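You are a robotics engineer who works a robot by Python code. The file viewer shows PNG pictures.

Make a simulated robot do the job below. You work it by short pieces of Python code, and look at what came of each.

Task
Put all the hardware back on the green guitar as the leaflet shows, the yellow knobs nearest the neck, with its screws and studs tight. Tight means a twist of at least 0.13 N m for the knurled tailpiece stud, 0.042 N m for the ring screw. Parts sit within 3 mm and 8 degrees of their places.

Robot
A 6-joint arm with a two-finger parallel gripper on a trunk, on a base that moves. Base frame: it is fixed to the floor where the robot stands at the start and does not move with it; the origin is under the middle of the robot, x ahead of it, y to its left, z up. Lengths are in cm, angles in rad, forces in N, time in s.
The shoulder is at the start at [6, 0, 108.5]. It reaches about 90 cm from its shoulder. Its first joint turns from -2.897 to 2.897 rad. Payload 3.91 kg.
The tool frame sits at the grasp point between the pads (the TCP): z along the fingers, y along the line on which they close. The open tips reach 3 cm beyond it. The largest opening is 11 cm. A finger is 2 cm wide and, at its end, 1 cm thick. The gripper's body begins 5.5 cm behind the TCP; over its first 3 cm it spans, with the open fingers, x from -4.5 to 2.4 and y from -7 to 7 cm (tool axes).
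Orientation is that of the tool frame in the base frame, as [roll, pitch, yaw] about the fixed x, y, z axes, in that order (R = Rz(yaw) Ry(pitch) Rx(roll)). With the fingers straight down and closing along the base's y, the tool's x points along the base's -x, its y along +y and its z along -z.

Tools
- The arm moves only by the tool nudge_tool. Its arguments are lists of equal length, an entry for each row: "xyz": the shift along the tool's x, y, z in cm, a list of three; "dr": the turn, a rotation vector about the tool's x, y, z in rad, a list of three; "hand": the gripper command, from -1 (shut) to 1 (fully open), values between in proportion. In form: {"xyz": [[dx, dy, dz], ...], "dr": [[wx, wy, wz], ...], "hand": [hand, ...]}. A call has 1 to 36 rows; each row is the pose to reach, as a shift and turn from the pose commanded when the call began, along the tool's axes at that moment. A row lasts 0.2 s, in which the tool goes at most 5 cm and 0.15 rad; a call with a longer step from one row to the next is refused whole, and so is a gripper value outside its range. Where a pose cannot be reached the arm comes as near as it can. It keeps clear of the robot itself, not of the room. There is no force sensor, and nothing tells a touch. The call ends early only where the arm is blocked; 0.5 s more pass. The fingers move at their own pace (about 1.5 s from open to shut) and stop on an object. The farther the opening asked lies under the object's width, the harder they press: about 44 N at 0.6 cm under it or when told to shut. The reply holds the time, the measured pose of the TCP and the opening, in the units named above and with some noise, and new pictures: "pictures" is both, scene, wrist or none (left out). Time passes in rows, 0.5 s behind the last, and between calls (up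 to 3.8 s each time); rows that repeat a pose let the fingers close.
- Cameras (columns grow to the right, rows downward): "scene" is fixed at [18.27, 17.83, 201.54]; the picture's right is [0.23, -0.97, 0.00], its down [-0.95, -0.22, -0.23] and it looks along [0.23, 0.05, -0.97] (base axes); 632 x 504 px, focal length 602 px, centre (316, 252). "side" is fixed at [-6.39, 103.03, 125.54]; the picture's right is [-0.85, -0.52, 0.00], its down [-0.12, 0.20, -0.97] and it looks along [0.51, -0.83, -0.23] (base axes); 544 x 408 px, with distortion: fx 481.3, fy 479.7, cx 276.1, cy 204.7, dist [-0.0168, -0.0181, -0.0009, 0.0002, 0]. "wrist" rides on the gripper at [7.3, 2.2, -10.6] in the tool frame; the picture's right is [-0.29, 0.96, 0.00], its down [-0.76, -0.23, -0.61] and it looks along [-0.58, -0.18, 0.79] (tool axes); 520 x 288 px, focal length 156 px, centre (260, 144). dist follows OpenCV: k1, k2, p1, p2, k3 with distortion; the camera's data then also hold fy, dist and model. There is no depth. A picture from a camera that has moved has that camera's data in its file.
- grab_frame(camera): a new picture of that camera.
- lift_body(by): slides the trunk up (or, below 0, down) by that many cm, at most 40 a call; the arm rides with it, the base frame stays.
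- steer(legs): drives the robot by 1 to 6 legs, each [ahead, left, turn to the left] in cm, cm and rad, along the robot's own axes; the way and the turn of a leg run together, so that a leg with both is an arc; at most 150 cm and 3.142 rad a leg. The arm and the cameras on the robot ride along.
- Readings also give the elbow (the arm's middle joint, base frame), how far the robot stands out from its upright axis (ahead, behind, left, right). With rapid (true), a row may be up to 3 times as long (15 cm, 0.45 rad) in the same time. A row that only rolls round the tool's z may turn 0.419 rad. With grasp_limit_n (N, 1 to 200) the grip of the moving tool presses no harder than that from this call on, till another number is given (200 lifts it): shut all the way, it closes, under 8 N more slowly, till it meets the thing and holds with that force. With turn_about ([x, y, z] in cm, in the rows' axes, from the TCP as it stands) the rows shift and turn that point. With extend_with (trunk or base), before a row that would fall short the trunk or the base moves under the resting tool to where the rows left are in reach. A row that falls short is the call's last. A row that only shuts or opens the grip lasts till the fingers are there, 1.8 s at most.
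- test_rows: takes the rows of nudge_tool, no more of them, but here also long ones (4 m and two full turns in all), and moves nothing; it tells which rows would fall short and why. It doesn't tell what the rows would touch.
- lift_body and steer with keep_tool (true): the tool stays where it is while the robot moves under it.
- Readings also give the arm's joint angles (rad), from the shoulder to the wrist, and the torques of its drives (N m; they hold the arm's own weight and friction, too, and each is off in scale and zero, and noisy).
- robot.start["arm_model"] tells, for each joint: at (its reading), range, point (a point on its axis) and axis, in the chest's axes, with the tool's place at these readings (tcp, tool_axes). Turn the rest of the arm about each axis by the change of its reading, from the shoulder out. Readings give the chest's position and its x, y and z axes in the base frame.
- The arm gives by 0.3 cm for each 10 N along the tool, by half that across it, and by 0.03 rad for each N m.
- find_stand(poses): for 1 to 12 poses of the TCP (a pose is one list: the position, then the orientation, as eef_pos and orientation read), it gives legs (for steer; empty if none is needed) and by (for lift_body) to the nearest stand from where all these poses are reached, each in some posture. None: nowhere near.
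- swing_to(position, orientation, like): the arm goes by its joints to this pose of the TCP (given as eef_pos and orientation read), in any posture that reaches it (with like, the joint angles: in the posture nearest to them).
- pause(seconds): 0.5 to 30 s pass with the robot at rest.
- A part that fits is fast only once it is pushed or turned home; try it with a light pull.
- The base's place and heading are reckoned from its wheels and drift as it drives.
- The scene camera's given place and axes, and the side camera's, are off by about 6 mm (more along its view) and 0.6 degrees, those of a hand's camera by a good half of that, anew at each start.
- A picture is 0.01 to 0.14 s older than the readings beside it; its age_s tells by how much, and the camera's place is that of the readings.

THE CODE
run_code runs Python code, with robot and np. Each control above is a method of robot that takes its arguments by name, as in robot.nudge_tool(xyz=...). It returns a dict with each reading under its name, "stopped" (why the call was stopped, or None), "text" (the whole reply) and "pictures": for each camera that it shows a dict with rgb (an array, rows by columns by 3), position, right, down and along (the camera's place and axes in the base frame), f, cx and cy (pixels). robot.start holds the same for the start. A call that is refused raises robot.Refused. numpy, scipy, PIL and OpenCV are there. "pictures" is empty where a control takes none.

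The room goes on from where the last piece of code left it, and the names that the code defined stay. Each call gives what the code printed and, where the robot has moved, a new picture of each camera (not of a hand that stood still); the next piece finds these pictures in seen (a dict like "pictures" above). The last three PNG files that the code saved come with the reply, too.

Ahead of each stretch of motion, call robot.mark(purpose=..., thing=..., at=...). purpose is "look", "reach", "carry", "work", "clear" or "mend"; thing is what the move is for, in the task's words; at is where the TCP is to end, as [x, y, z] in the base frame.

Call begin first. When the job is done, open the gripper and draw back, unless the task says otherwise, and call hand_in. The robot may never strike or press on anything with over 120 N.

Request:
begin()

```text
The code runs in /workdir/runs/start0.
t: 0.0
eef_pos: [29.85, -17.94, 119.63]
orientation: [-3.14, -0.001, -3.141]
grip_width: 11.01
joint angles: [0.649, -0.017, 0.0, 1.635, 0.0, 1.524, -0.649]
joint torques: [1.03, -5.61, -0.47, -7.1, 0.05, 0.03, 0.01]
elbow: [3.02, 2.09, 144.82]
trunk travel left (down, up): [-52.5, 6.5]
robot x, y, heading: [0.2, 0.02, 0.003]
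stands out: [35.1, 29.6, 29.6, 29.6]
chest position: [-0.03, 0.03, 108.43]
chest axes: [[1.0, 0.0, 0.0], [0.0, 1.0, -0.0002], [0.0, 0.0002, 1.0]]
at 0 s; pictures: scene, wrist, side
```

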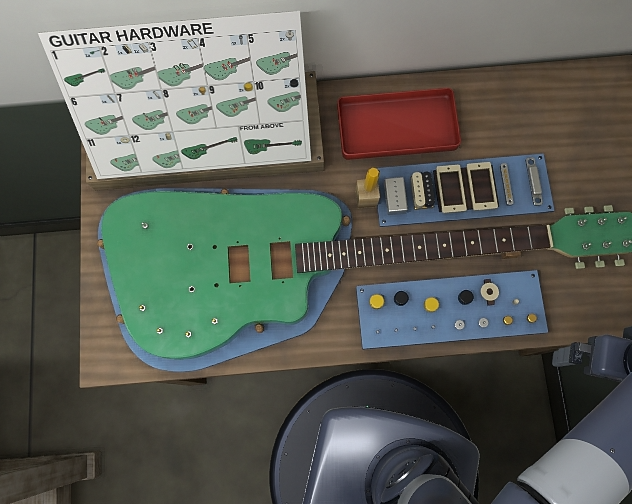

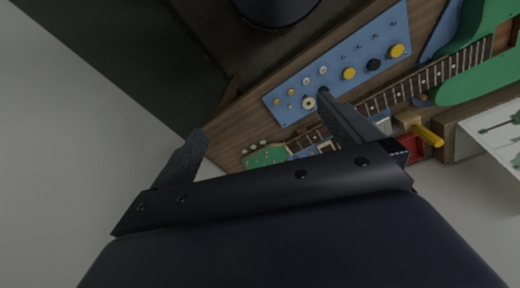

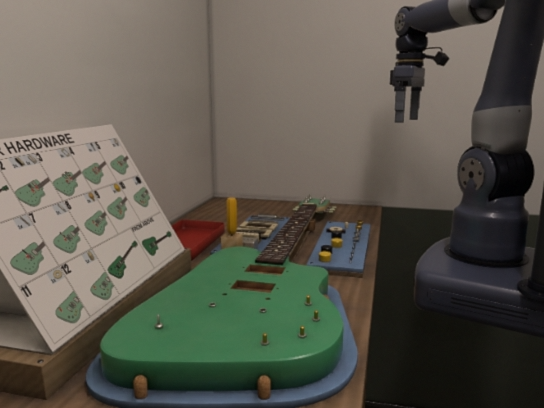

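```python
import cv2, numpy as np
from PIL import Image
print(robot.start.keys())
for k,v in robot.start.items():
    if k not in('pictures','text'): print(k,v)
P=robot.start['pictures']
for k,v in P.items():
    print(k,{a:(b if a!='rgb' else b.shape) for a,b in v.items()})
def crop(im,x0,y0,x1,y1,s,name):
    c=im[y0:y1,x0:x1]
    c=cv2.resize(c,None,fx=s,fy=s,interpolation=cv2.INTER_CUBIC)
    Image.fromarray(c).save(name)
sc=P['scene']['rgb']
crop(sc,30,0,330,190,5,'a.png')
crop(sc,340,140,570,360,6,'b.png')
crop(sc,85,170,365,380,5,'c.png')
```

```text
dict_keys(['stopped', 'text', 't', 'eef_pos', 'orientation', 'grip_width', 'joint angles', 'joint torques', 'elbow', 'trunk travel left (down, up)', 'robot x, y, heading', 'stands out', 'chest position', 'chest axes', 'pictures', 'arm_model'])
stopped None
t 0.0
eef_pos [29.85, -17.94, 119.63]
orientation [-3.14, -0.001, -3.141]
grip_width 11.01
joint angles [0.649, -0.017, 0.0, 1.635, 0.0, 1.524, -0.649]
joint torques [1.03, -5.61, -0.47, -7.1, 0.05, 0.03, 0.01]
elbow [3.02, 2.09, 144.82]
trunk travel left (down, up) [-52.5, 6.5]
robot x, y, heading [0.2, 0.02, 0.003]
stands out [35.1, 29.6, 29.6, 29.6]
chest position [-0.03, 0.03, 108.43]
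chest axes [[1.0, 0.0, 0.0], [0.0, 1.0, -0.0002], [0.0, 0.0002, 1.0]]
arm_model {'at': [0.64979, -0.01676, 0.0, 1.63537, 0.0, 1.52297, -0.64979], 'range': [[-2.86234, 2.86234], [-1.46608, 2.05949], [0.0, 0.0], [0.03491, 2.6529], [-2.86234, 2.86234], [-2.00713, 2.00713], [-3.00197, 3.00197]], 'point': [[6.0, -0.02, -16.55], [6.0, -0.02, 0.02], [5.85, 0.09, 10.93], [3.12, 2.15, 36.36], [11.56, -4.26, 32.85], [29.73, -18.07, 31.76], [29.73, -18.06, 24.76]], 'axis': [[0.0, 0.0002, -1.0], [0.6051, 0.7962, 0.0002], [0.0, 0.0, 0.0], [0.6051, 0.7962, 0.0002], [0.7953, -0.6044, -0.0478], [0.6051, 0.7962, 0.0001], [0.0, 0.0002, -1.0]], 'slides': [False, False, False, False, False, False, False], 'tcp': [29.73, -18.06, 11.26], 'tool_axes': [[-1.0, 0.0, 0.0], [0.0, 1.0, 0.0002], [0.0, 0.0002, -1.0]]}
scene {'position': array([ 18.27,  17.83, 201.54]), 'right': array([ 0.2271, -0.9739,  0.    ]), 'down': array([-0.9466, -0.2207, -0.2349]), 'along': array([ 0.2288,  0.0533, -0.972 ]), 'f': 602.3, 'cx': 316.0, 'cy': 252.0, 'age_s': 0.111, 'rgb': (504, 632, 3)}
wrist {'position': array([ 22.45, -15.65, 130.27]), 'right': array([2.887e-01, 9.575e-01, 5.000e-04]), 'down': array([ 0.7606, -0.2297,  0.6073]), 'along': array([ 0.5815, -0.1749, -0.7945]), 'f': 156.5, 'cx': 260.0, 'cy': 144.0, 'age_s': 0.022, 'rgb': (288, 520, 3)}
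side {'position': array([ -6.39, 103.03, 125.54]), 'right': array([-0.8535, -0.5212,  0.    ]), 'down': array([-0.1225,  0.2006, -0.972 ]), 'along': array([ 0.5066, -0.8295, -0.235 ]), 'f': 481.3, 'cx': 276.1, 'cy': 204.7, 'fy': 479.7, 'dist': array([-0.0168, -0.0181, -0.0009,  0.0002,  0.    ]), 'model': 'radial', 'age_s': 0.112, 'rgb': (408, 544, 3)}
at 0 s; pictures: a.png, b.png, c.png
```

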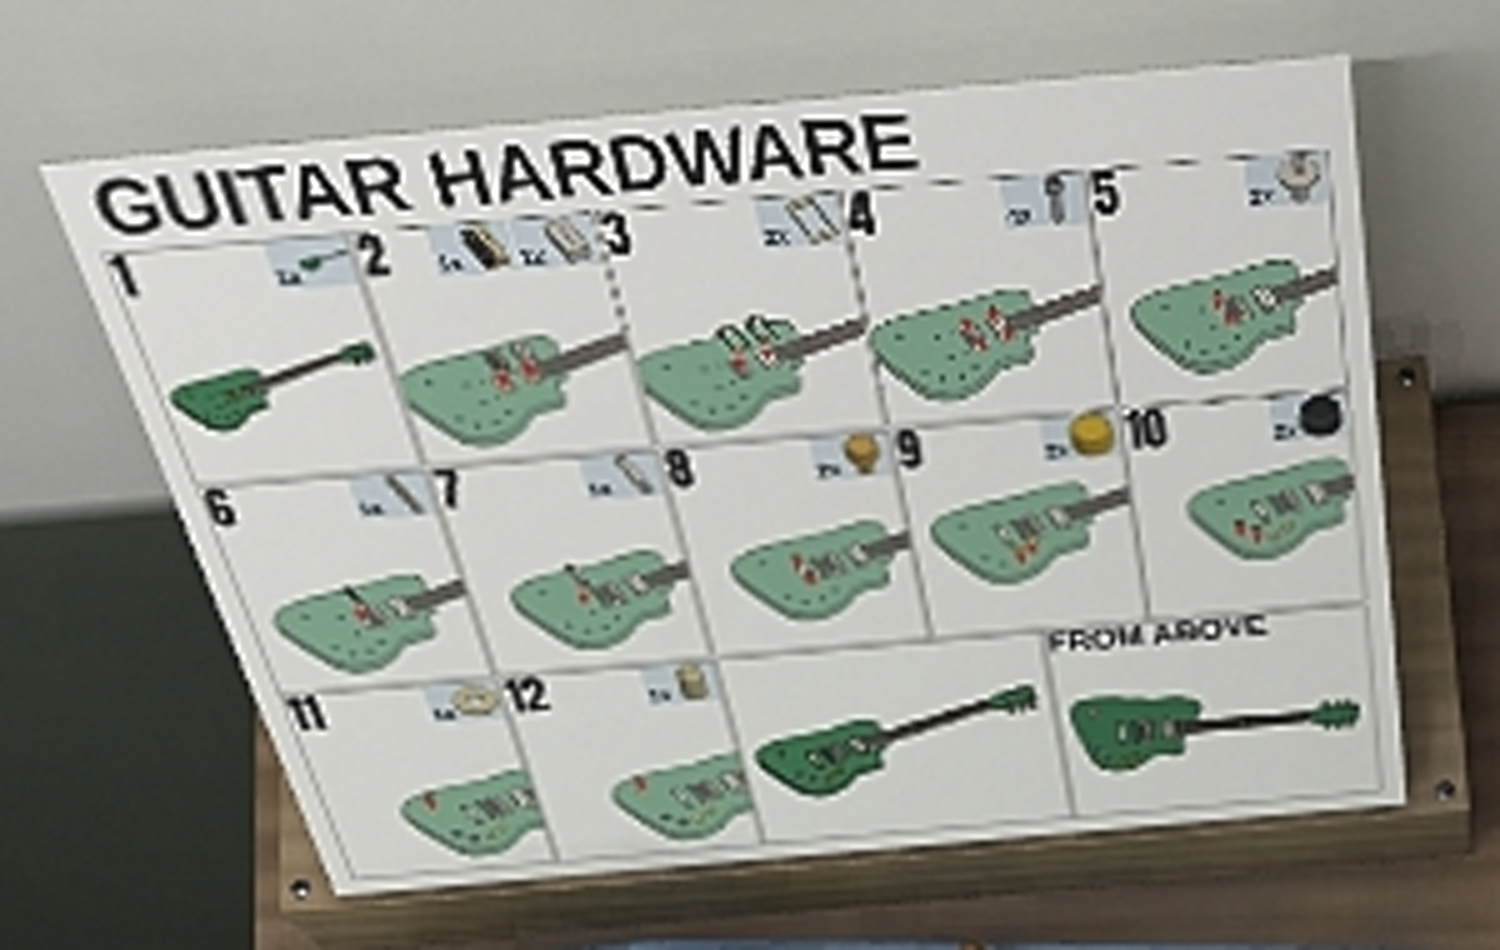

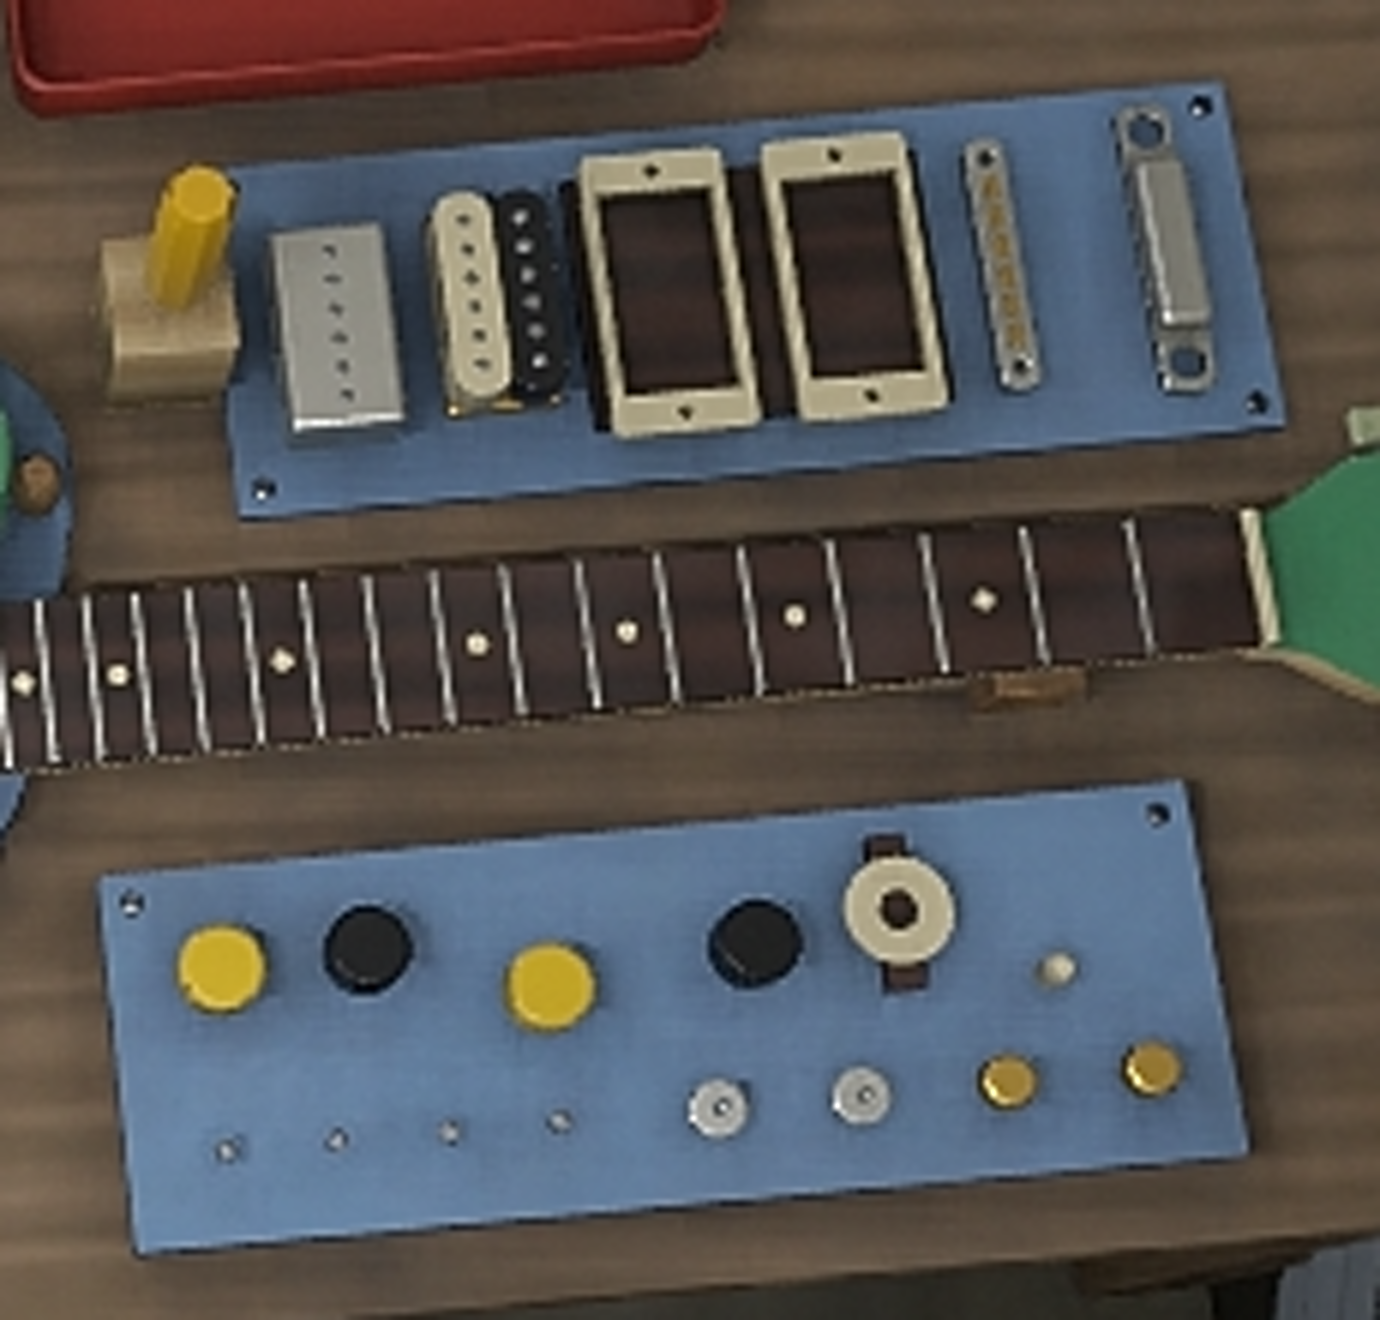

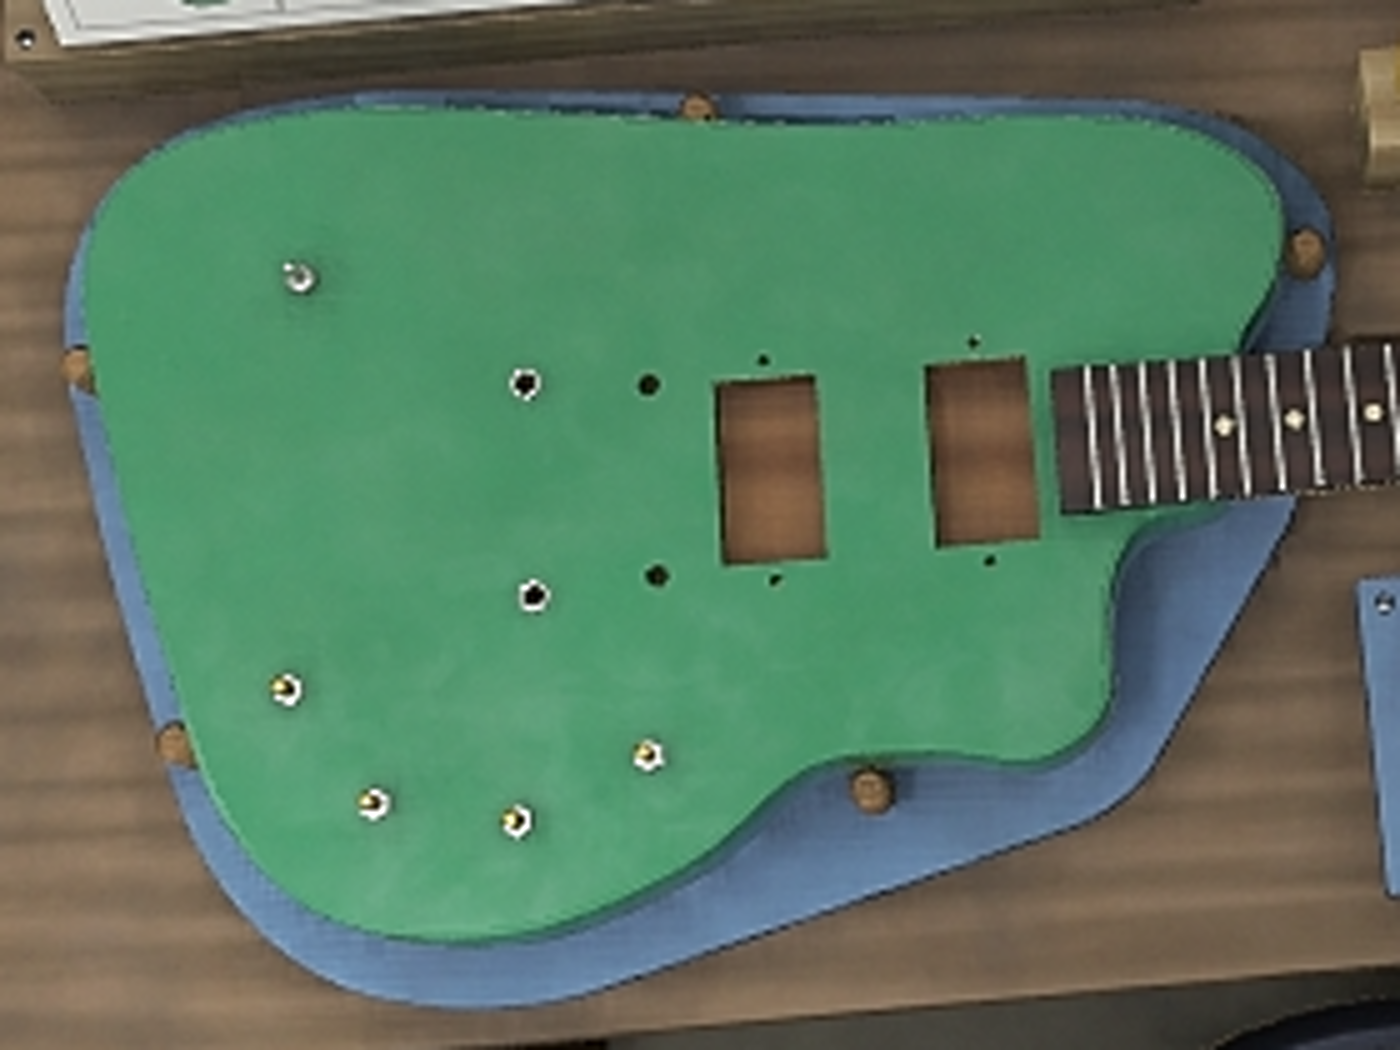

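```python
import time
def avg(cam,n=12):
    fr=[]
    for i in range(n):
        r=robot.grab_frame(camera=cam)
        fr.append(r['pictures'][cam]['rgb'].astype(np.float32))
    p=dict(r['pictures'][cam]); p['rgb']=np.mean(fr,0); p['sd']=np.std(fr,0).mean()
    return p,r
t0=time.time()
S0,r=avg('scene',24); print(r['text'],time.time()-t0,S0['sd'])
D0,r=avg('side',24); print(D0['sd'])
W0,r=avg('wrist',24); print(W0['sd'], r['t'])
def crop(im,x0,y0,x1,y1,s,name,gam=1.0,interp=cv2.INTER_LANCZOS4):
    c=im[y0:y1,x0:x1].astype(np.float32)
    c=cv2.resize(c,None,fx=s,fy=s,interpolation=interp)
    c=255*(np.clip(c,0,255)/255)**gam
    Image.fromarray(c.astype(np.uint8)).save(name)
crop(S0['rgb'],85,30,210,100,12,'a.png')
crop(D0['rgb'],0,110,200,370,6,'b.png',0.8)
crop(D0['rgb'],190,180,390,320,8,'c.png',0.7)
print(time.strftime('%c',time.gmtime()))
```

```text
taken 10.768945455551147 0.77114457
0.7415695
Traceback (most recent call last):
  File "code2", line 13, in <module>
    W0,r=avg('wrist',24); print(W0['sd'], r['t'])
                                          ~^^^^^
KeyError: 't'
at 0 s; pictures: none, as the robot has not moved
```

```python
def crop(im,x0,y0,x1,y1,s,name,gam=1.0,interp=cv2.INTER_LANCZOS4):
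    c=im[y0:y1,x0:x1].astype(np.float32)
    c=cv2.resize(c,None,fx=s,fy=s,interpolation=interp)
    c=255*(np.clip(c,0,255)/255)**gam
    Image.fromarray(c.astype(np.uint8)).save(name)
crop(S0['rgb'],85,30,210,100,12,'a.png')
crop(D0['rgb'],0,110,200,370,6,'b.png',0.8)
crop(D0['rgb'],190,180,390,320,8,'c.png',0.7)
print(r.keys())
```

```text
dict_keys(['stopped', 'text', 'taken', 'pictures'])
at 0 s; pictures: a.png, b.png, c.png
```

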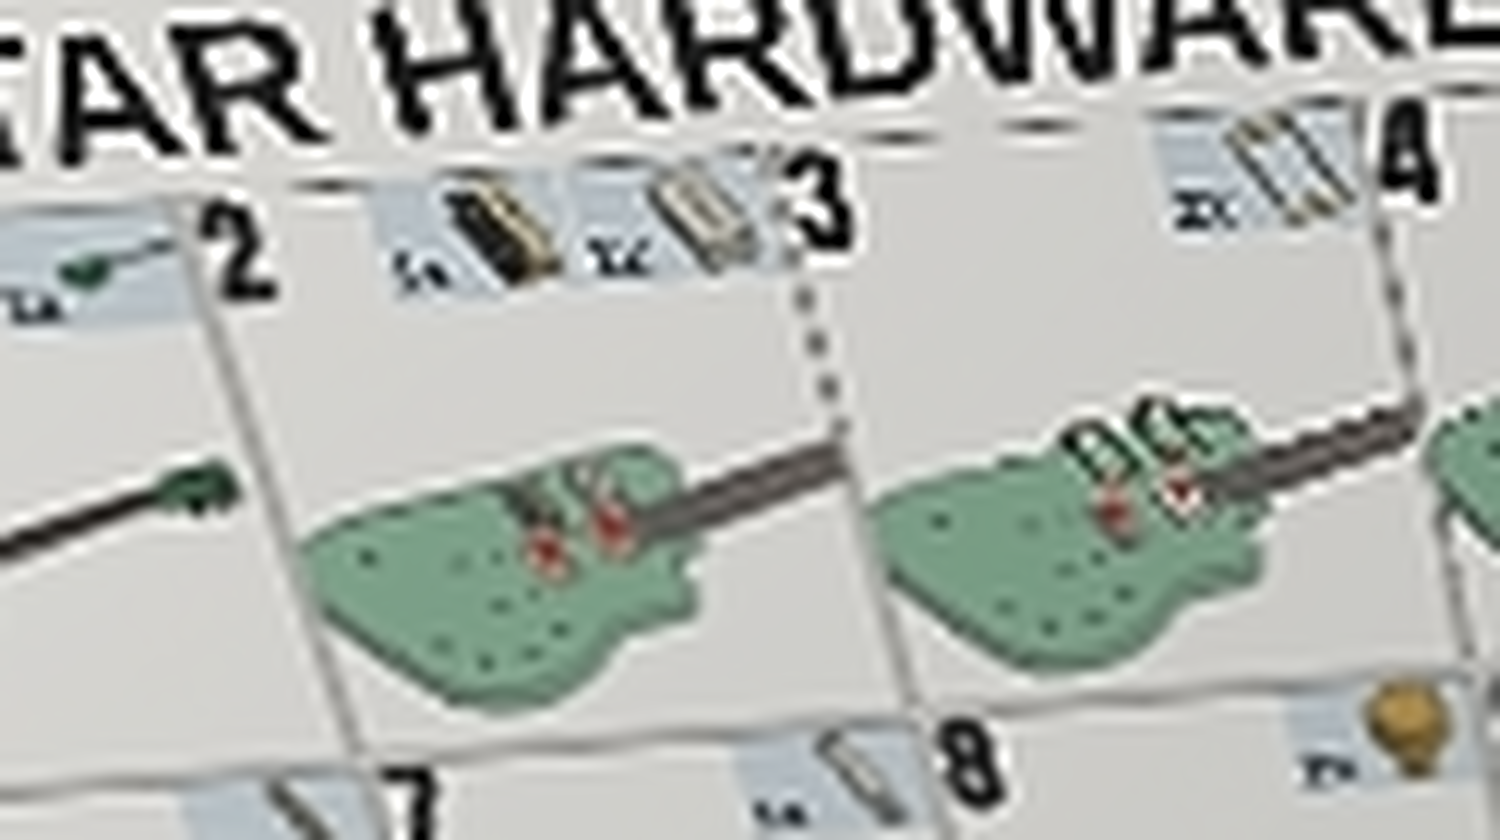

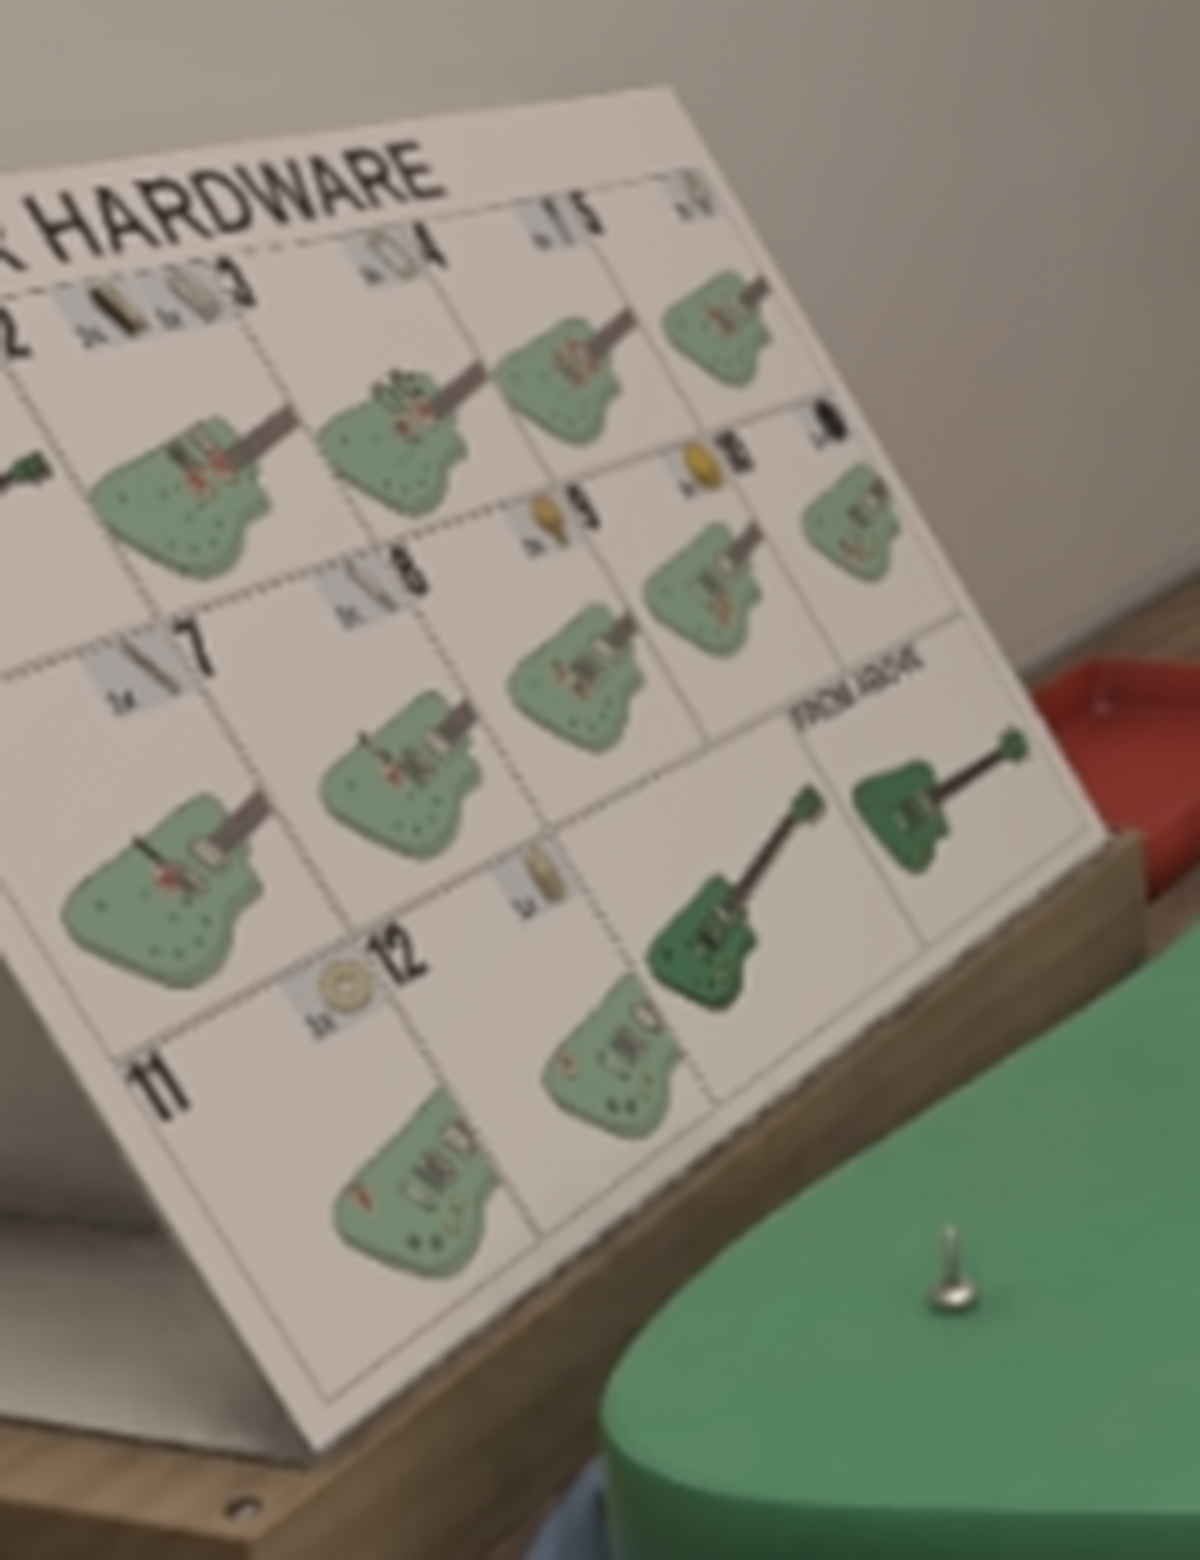

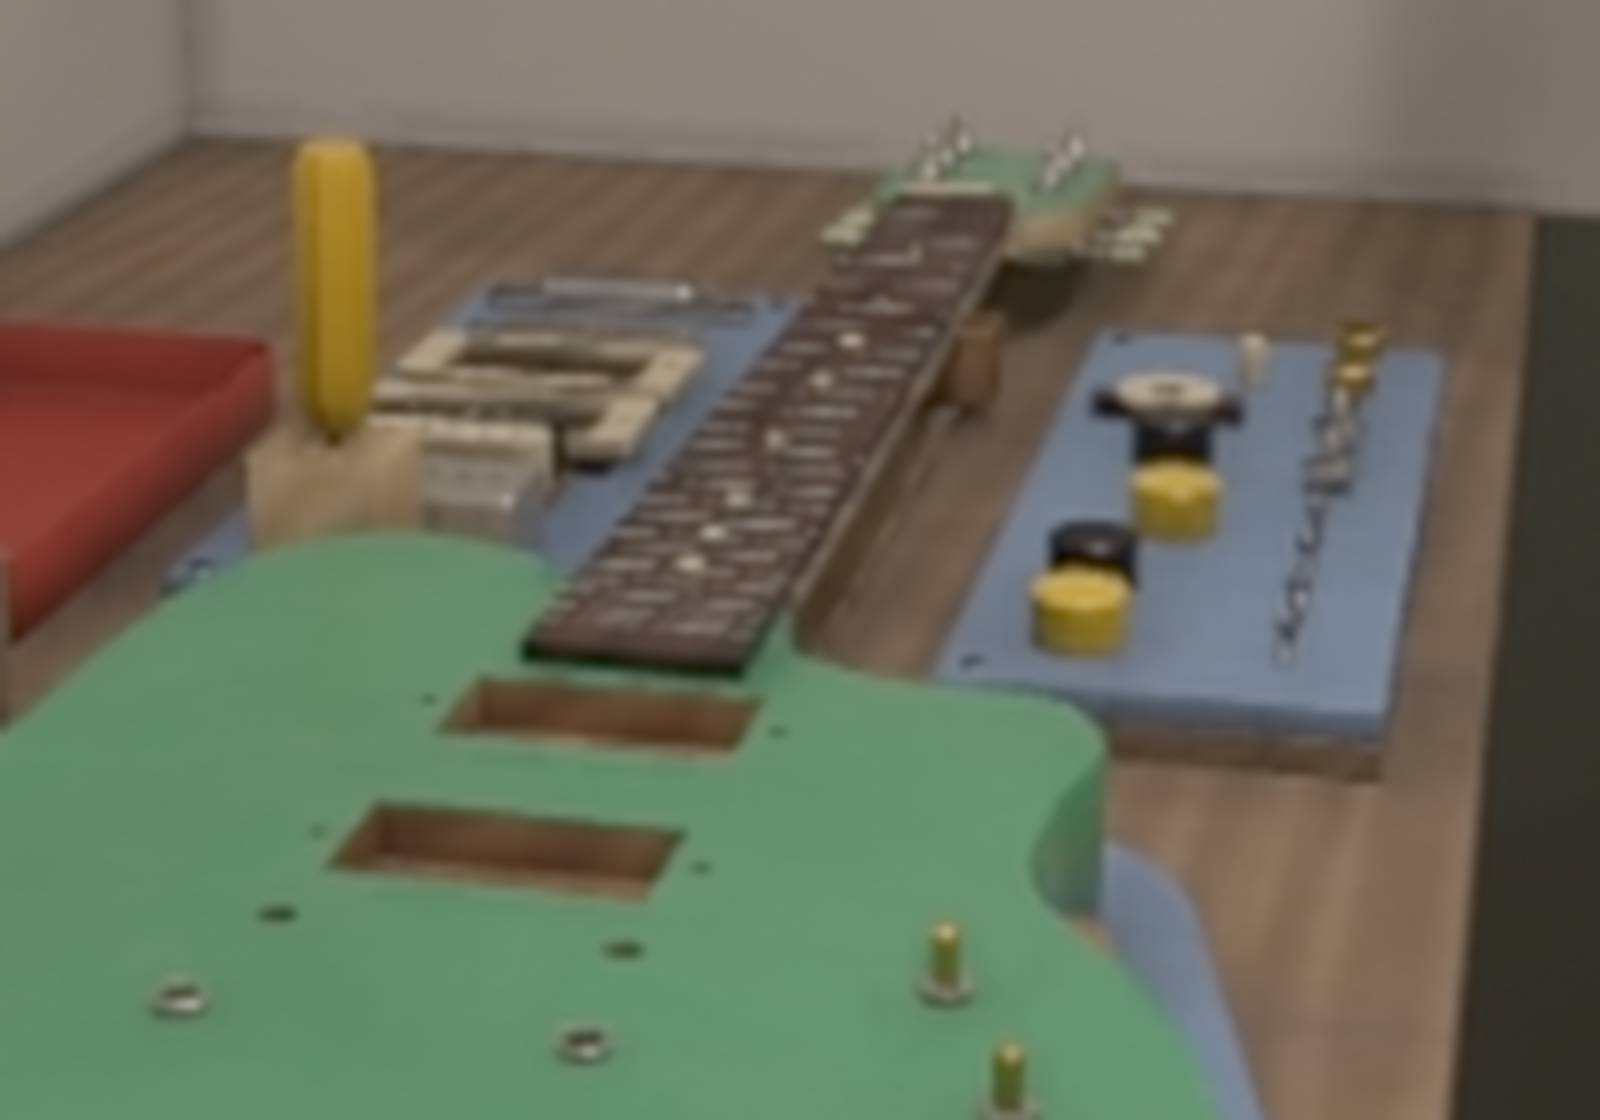

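```python
crop(W0['rgb'],0,0,520,288,3,'a.png',0.6)
crop(D0['rgb'],370,0,470,140,9,'b.png',0.6)
crop(S0['rgb'],530,310,632,420,9,'c.png',0.7)
np.set_printoptions(precision=4,suppress=True,linewidth=160)
for i in range(5):
    r=robot.grab_frame(camera='wrist');p=r['pictures']['wrist']
    print(p['position'],p['right'],p['along'],p['age_s'],r['taken'],r['text'])
print([a for a in dir(robot) if not a.startswith('_')])
```

```text
[ 22.45 -15.65 130.27] [0.2887 0.9575 0.0005] [ 0.5815 -0.1749 -0.7945] 0.022  taken
[ 22.45 -15.65 130.27] [0.2887 0.9575 0.0005] [ 0.5815 -0.1749 -0.7945] 0.022  taken
[ 22.45 -15.65 130.27] [0.2887 0.9575 0.0005] [ 0.5815 -0.1749 -0.7945] 0.022  taken
[ 22.45 -15.65 130.27] [0.2887 0.9575 0.0005] [ 0.5815 -0.1749 -0.7945] 0.022  taken
[ 22.45 -15.65 130.27] [0.2887 0.9575 0.0005] [ 0.5815 -0.1749 -0.7945] 0.022  taken
['Refused', 'start']
at 0 s; pictures: a.png, b.png, c.png
```

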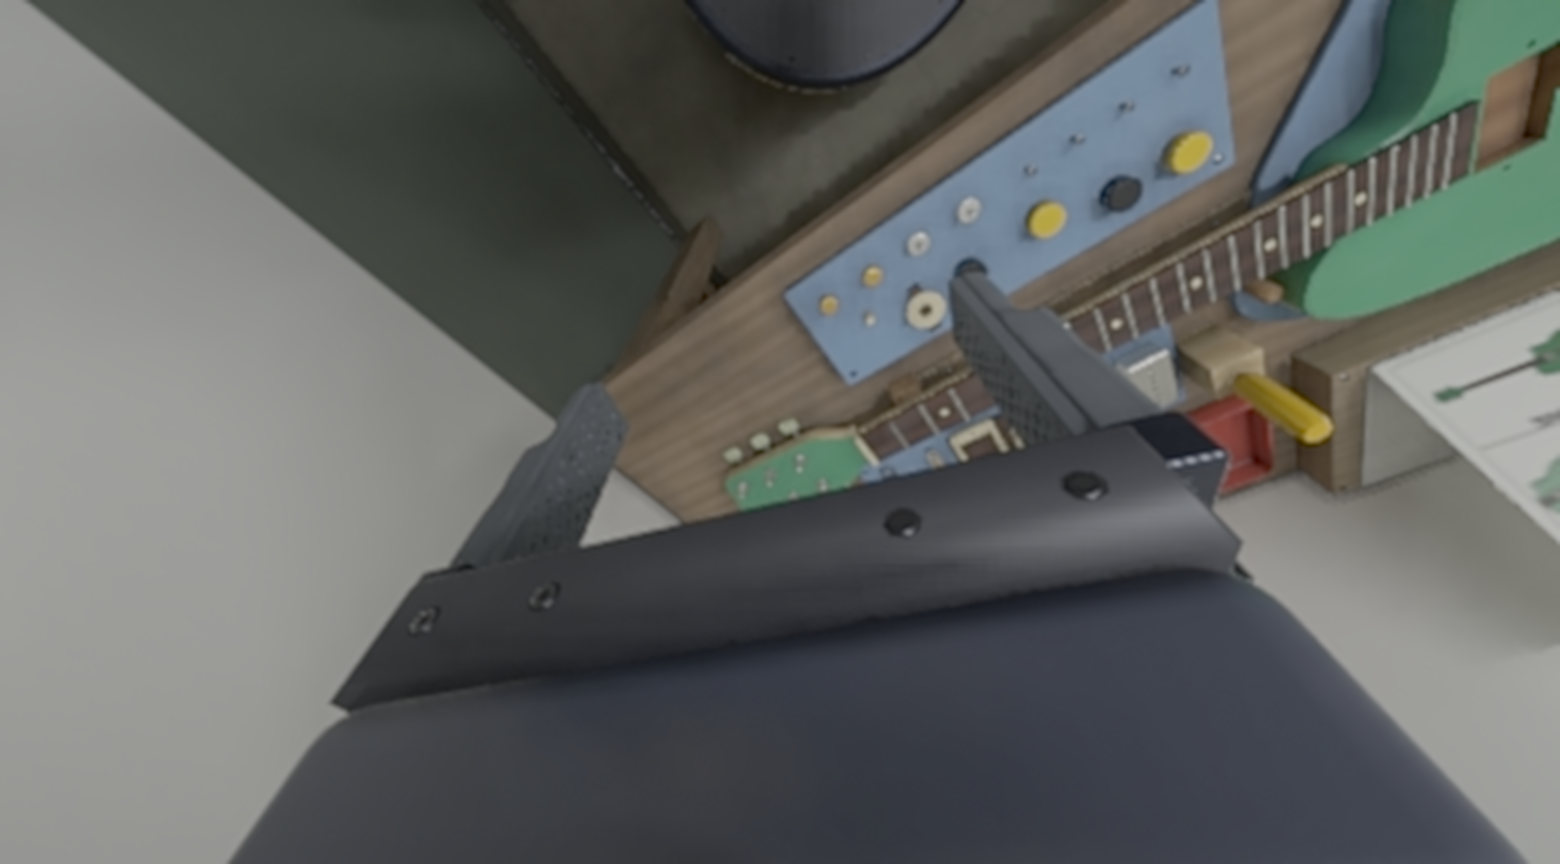

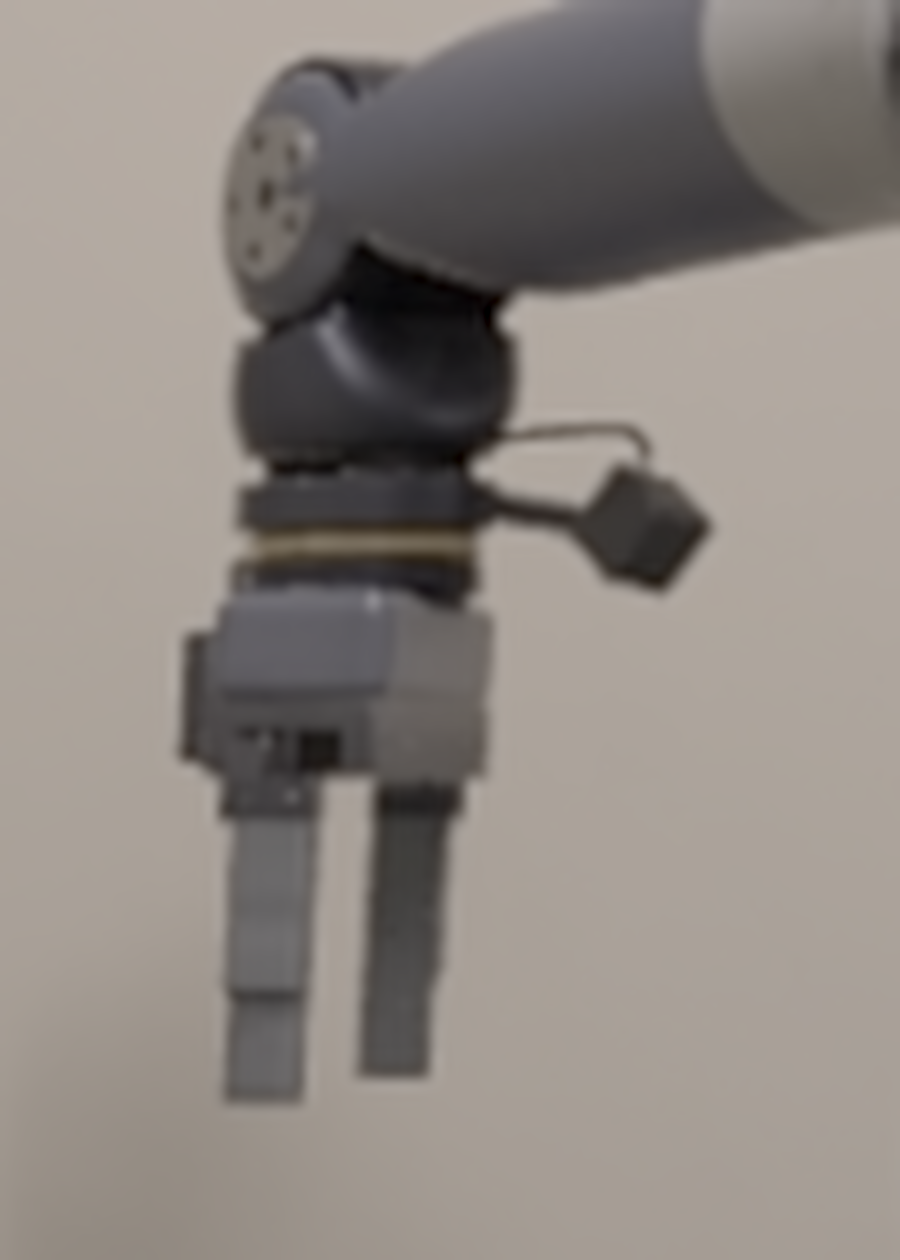

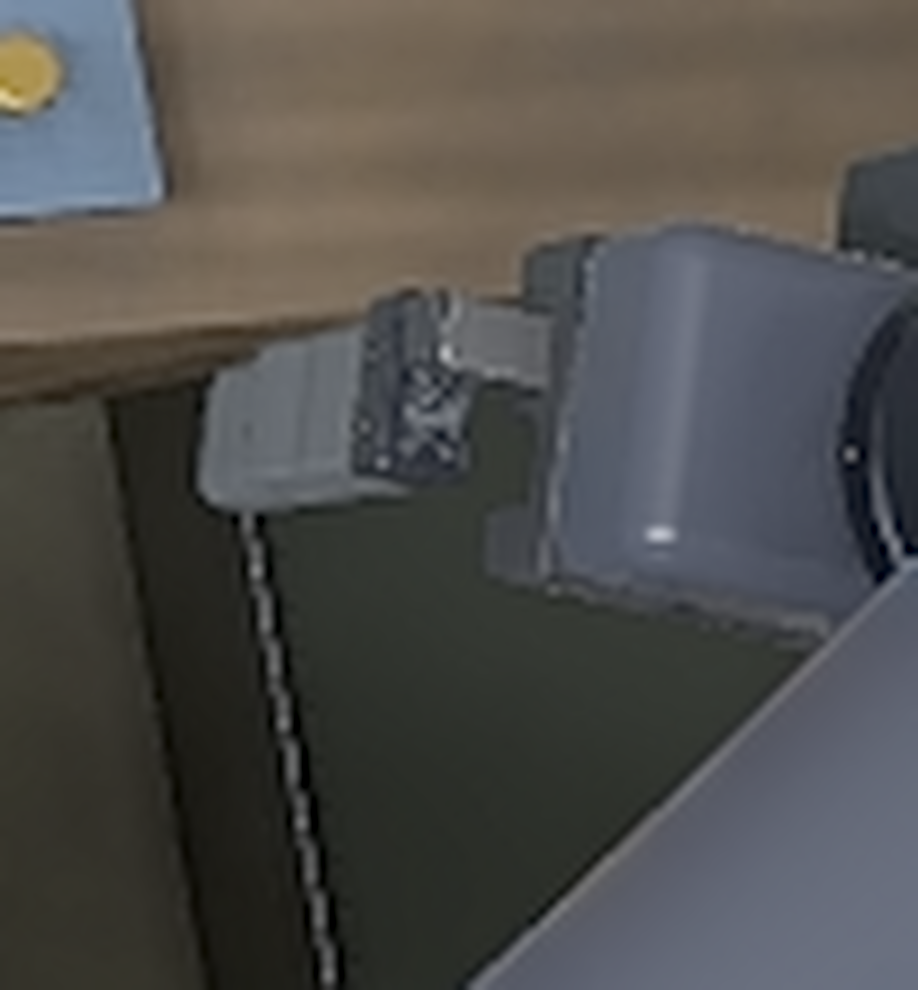

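```python
from scipy.spatial.transform import Rotation as Rot
from scipy.optimize import least_squares
class Cam:
    def __init__(s,p=None,**k):
        if p is not None:
            s.C=np.array(p['position'],float)
            R=np.stack([p['right'],p['down'],p['along']],1).astype(float)
            u,_,vt=np.linalg.svd(R); s.R=u@vt
            s.f=p['f']; s.fy=p.get('fy',p['f']); s.cx=p['cx']; s.cy=p['cy']; s.dist=p.get('dist',None)
        s.__dict__.update(k)
    def copy(s,**k):
        c=Cam(); c.__dict__.update(s.__dict__); c.__dict__.update(k); return c
    def proj(s,X):
        X=np.asarray(X,float); q=(X-s.C)@s.R
        x=q[...,0]/q[...,2]; y=q[...,1]/q[...,2]
        if s.dist is not None:
            k1,k2,p1,p2,k3=s.dist; r2=x*x+y*y; g=1+k1*r2+k2*r2*r2+k3*r2**3
            x,y=x*g+2*p1*x*y+p2*(r2+2*x*x), y*g+p1*(r2+2*y*y)+2*p2*x*y
        return np.stack([s.f*x+s.cx,s.fy*y+s.cy],-1)
    def ray(s,uv):
        uv=np.asarray(uv,float)
        x0=(uv[...,0]-s.cx)/s.f; y0=(uv[...,1]-s.cy)/s.fy; x,y=x0,y0
        if s.dist is not None:
            k1,k2,p1,p2,k3=s.dist
            for i in range(8):
                r2=x*x+y*y; g=1+k1*r2+k2*r2*r2+k3*r2**3
                x,y=(x0-2*p1*x*y-p2*(r2+2*x*x))/g,(y0-p1*(r2+2*y*y)-2*p2*x*y)/g
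        d=np.stack([x,y,np.ones_like(x)],-1)@s.R.T
        return d/np.linalg.norm(d,axis=-1,keepdims=True)
    def onz(s,uv,z):
        d=s.ray(uv); t=(z-s.C[2])/d[...,2]
        return s.C+d*t[...,None]
def tri(obs):
    A=np.zeros((3,3));b=np.zeros(3)
    for c,uv in obs:
        d=c.ray(uv);M=np.eye(3)-np.outer(d,d);A+=M;b+=M@c.C
    X=np.linalg.solve(A,b)
    return X,[np.round(c.proj(X)-uv,1).tolist() for c,uv in obs]
# pixel convention here: continuous coords, pixel i covers [i,i+1)
cS=Cam(S0);cD=Cam(D0);cW0=Cam(W0)
def sb(x,y): return np.array([340+x/6,140+y/6])
def scc(x,y): return np.array([85+x/5,170+y/5])
def dc(x,y): return np.array([190+x/8,180+y/8])
def w0(x,y): return np.array([x/3,y/3])
pts={'bh_far':[(cS,scc(649,385)),(cD,dc(277,914))],
'bh_near':[(cS,scc(657,576)),(cD,dc(623,950))],
'th_far':[(cS,scc(525,384)),(cD,dc(180,995))],
'th_near':[(cS,scc(533,595)),(cD,dc(584,1040))],
'sh_nf':[(cS,scc(973,343)),(cD,dc(429,699)),(cW0,w0(1508,167))],
'sh_nn':[(cS,scc(990,561)),(cD,dc(779,732)),(cW0,w0(1531,43))],
'sh_bf':[(cS,scc(763,360)),(cD,dc(317,831))],
'sh_bn':[(cS,scc(775,580)),(cD,dc(701,867))],
'y1':[(cS,sb(221,968)),(cD,dc(1082,592)),(cW0,w0(1190,153))],
'y2':[(cS,sb(550,985)),(cD,dc(1177,480)),(cW0,w0(1047,220))],
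'wash':[(cS,sb(899,909)),(cD,dc(1168,391)),(cW0,w0(926,310))],
'm1':[(cS,sb(131,904)),(cD,dc(973,661)),(cW0,w0(1218,158))],
'm2':[(cS,sb(1157,814)),(cD,dc(1120,339)),(cW0,w0(853,373))],
'sdtop':[(cS,sb(200,193)),(cD,dc(335,145)),(cW0,w0(1318,428))],
'stud2':[(cS,sb(1153,1068)),(cD,dc(1361,328)),(cW0,w0(829,305))],
}
for k,o in pts.items(): print(k,*tri(o))
```

```text
bh_far [40.7916 42.6646 91.3708] [[0.0, 0.1], [-0.1, -0.0]]
bh_near [33.6751 40.3659 91.3799] [[0.2, 0.9], [-0.9, -0.2]]
th_far [39.7529 47.1922 91.5658] [[-0.0, -0.0], [0.0, 0.0]]
th_near [31.9107 44.6072 91.5425] [[0.2, 0.9], [-1.1, -0.3]]
sh_nf [43.8624 31.8959 92.2894] [[-5.7, 4.5], [2.2, -0.9], [-6.9, 7.6]]
sh_nn [35.8838 29.1301 92.2406] [[-5.1, 5.2], [1.7, -1.3], [-8.1, 9.6]]
sh_bf [42.6898 38.7131 91.4305] [[0.0, 0.2], [-0.2, -0.0]]
sh_bn [34.4628 36.0235 91.4727] [[0.2, 1.1], [-1.2, -0.3]]
y1 [36.7454 11.4243 90.2428] [[-4.8, 4.8], [0.4, -1.2], [-3.8, 6.1]]
y2 [38.5076  1.4389 90.3974] [[-4.9, 4.8], [0.0, -0.9], [-2.7, 5.1]]
wash [43.5104 -8.6602 89.8319] [[-5.7, 4.2], [-0.4, -0.7], [-2.4, 3.9]]
m1 [38.334  14.556  88.8519] [[-4.9, 4.7], [1.0, -1.0], [-3.8, 6.4]]
m2 [ 48.7489 -16.3438  88.8322] [[-5.7, 3.5], [-0.1, -0.1], [-2.0, 3.5]]
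sdtop [ 57.1159  17.6673 101.3338] [[-6.5, 5.0], [1.2, 0.5], [-3.7, 6.1]]
stud2 [ 40.2274 -16.9734  90.4187] [[-5.6, 4.4], [-0.7, -0.4], [-2.1, 3.9]]
at 0 s; pictures: none, as the robot has not moved
```

```python
src=np.float32([[30+42/5,163/5],[30+1349/5,55/5],[30+1404/5,802/5],[30+337/5,893/5]])-0.5
Wd,Hd=4200,2970
H=cv2.getPerspectiveTransform(src,np.float32([[0,0],[Wd,0],[Wd,Hd],[0,Hd]]))
L=cv2.warpPerspective(S0['rgb'],H,(Wd,Hd),flags=cv2.INTER_LANCZOS4)
L=np.clip(L,0,255)
Image.fromarray(cv2.resize(L,None,fx=0.4,fy=0.4,interpolation=cv2.INTER_AREA).astype(np.uint8)).save('a.png')
crop(S0['rgb'],175,128,280,166,15,'b.png',0.7)
crop(S0['rgb'],108,38,156,92,24,'c.png',0.8)
```

```text
at 0 s; pictures: a.png, b.png, c.png
```

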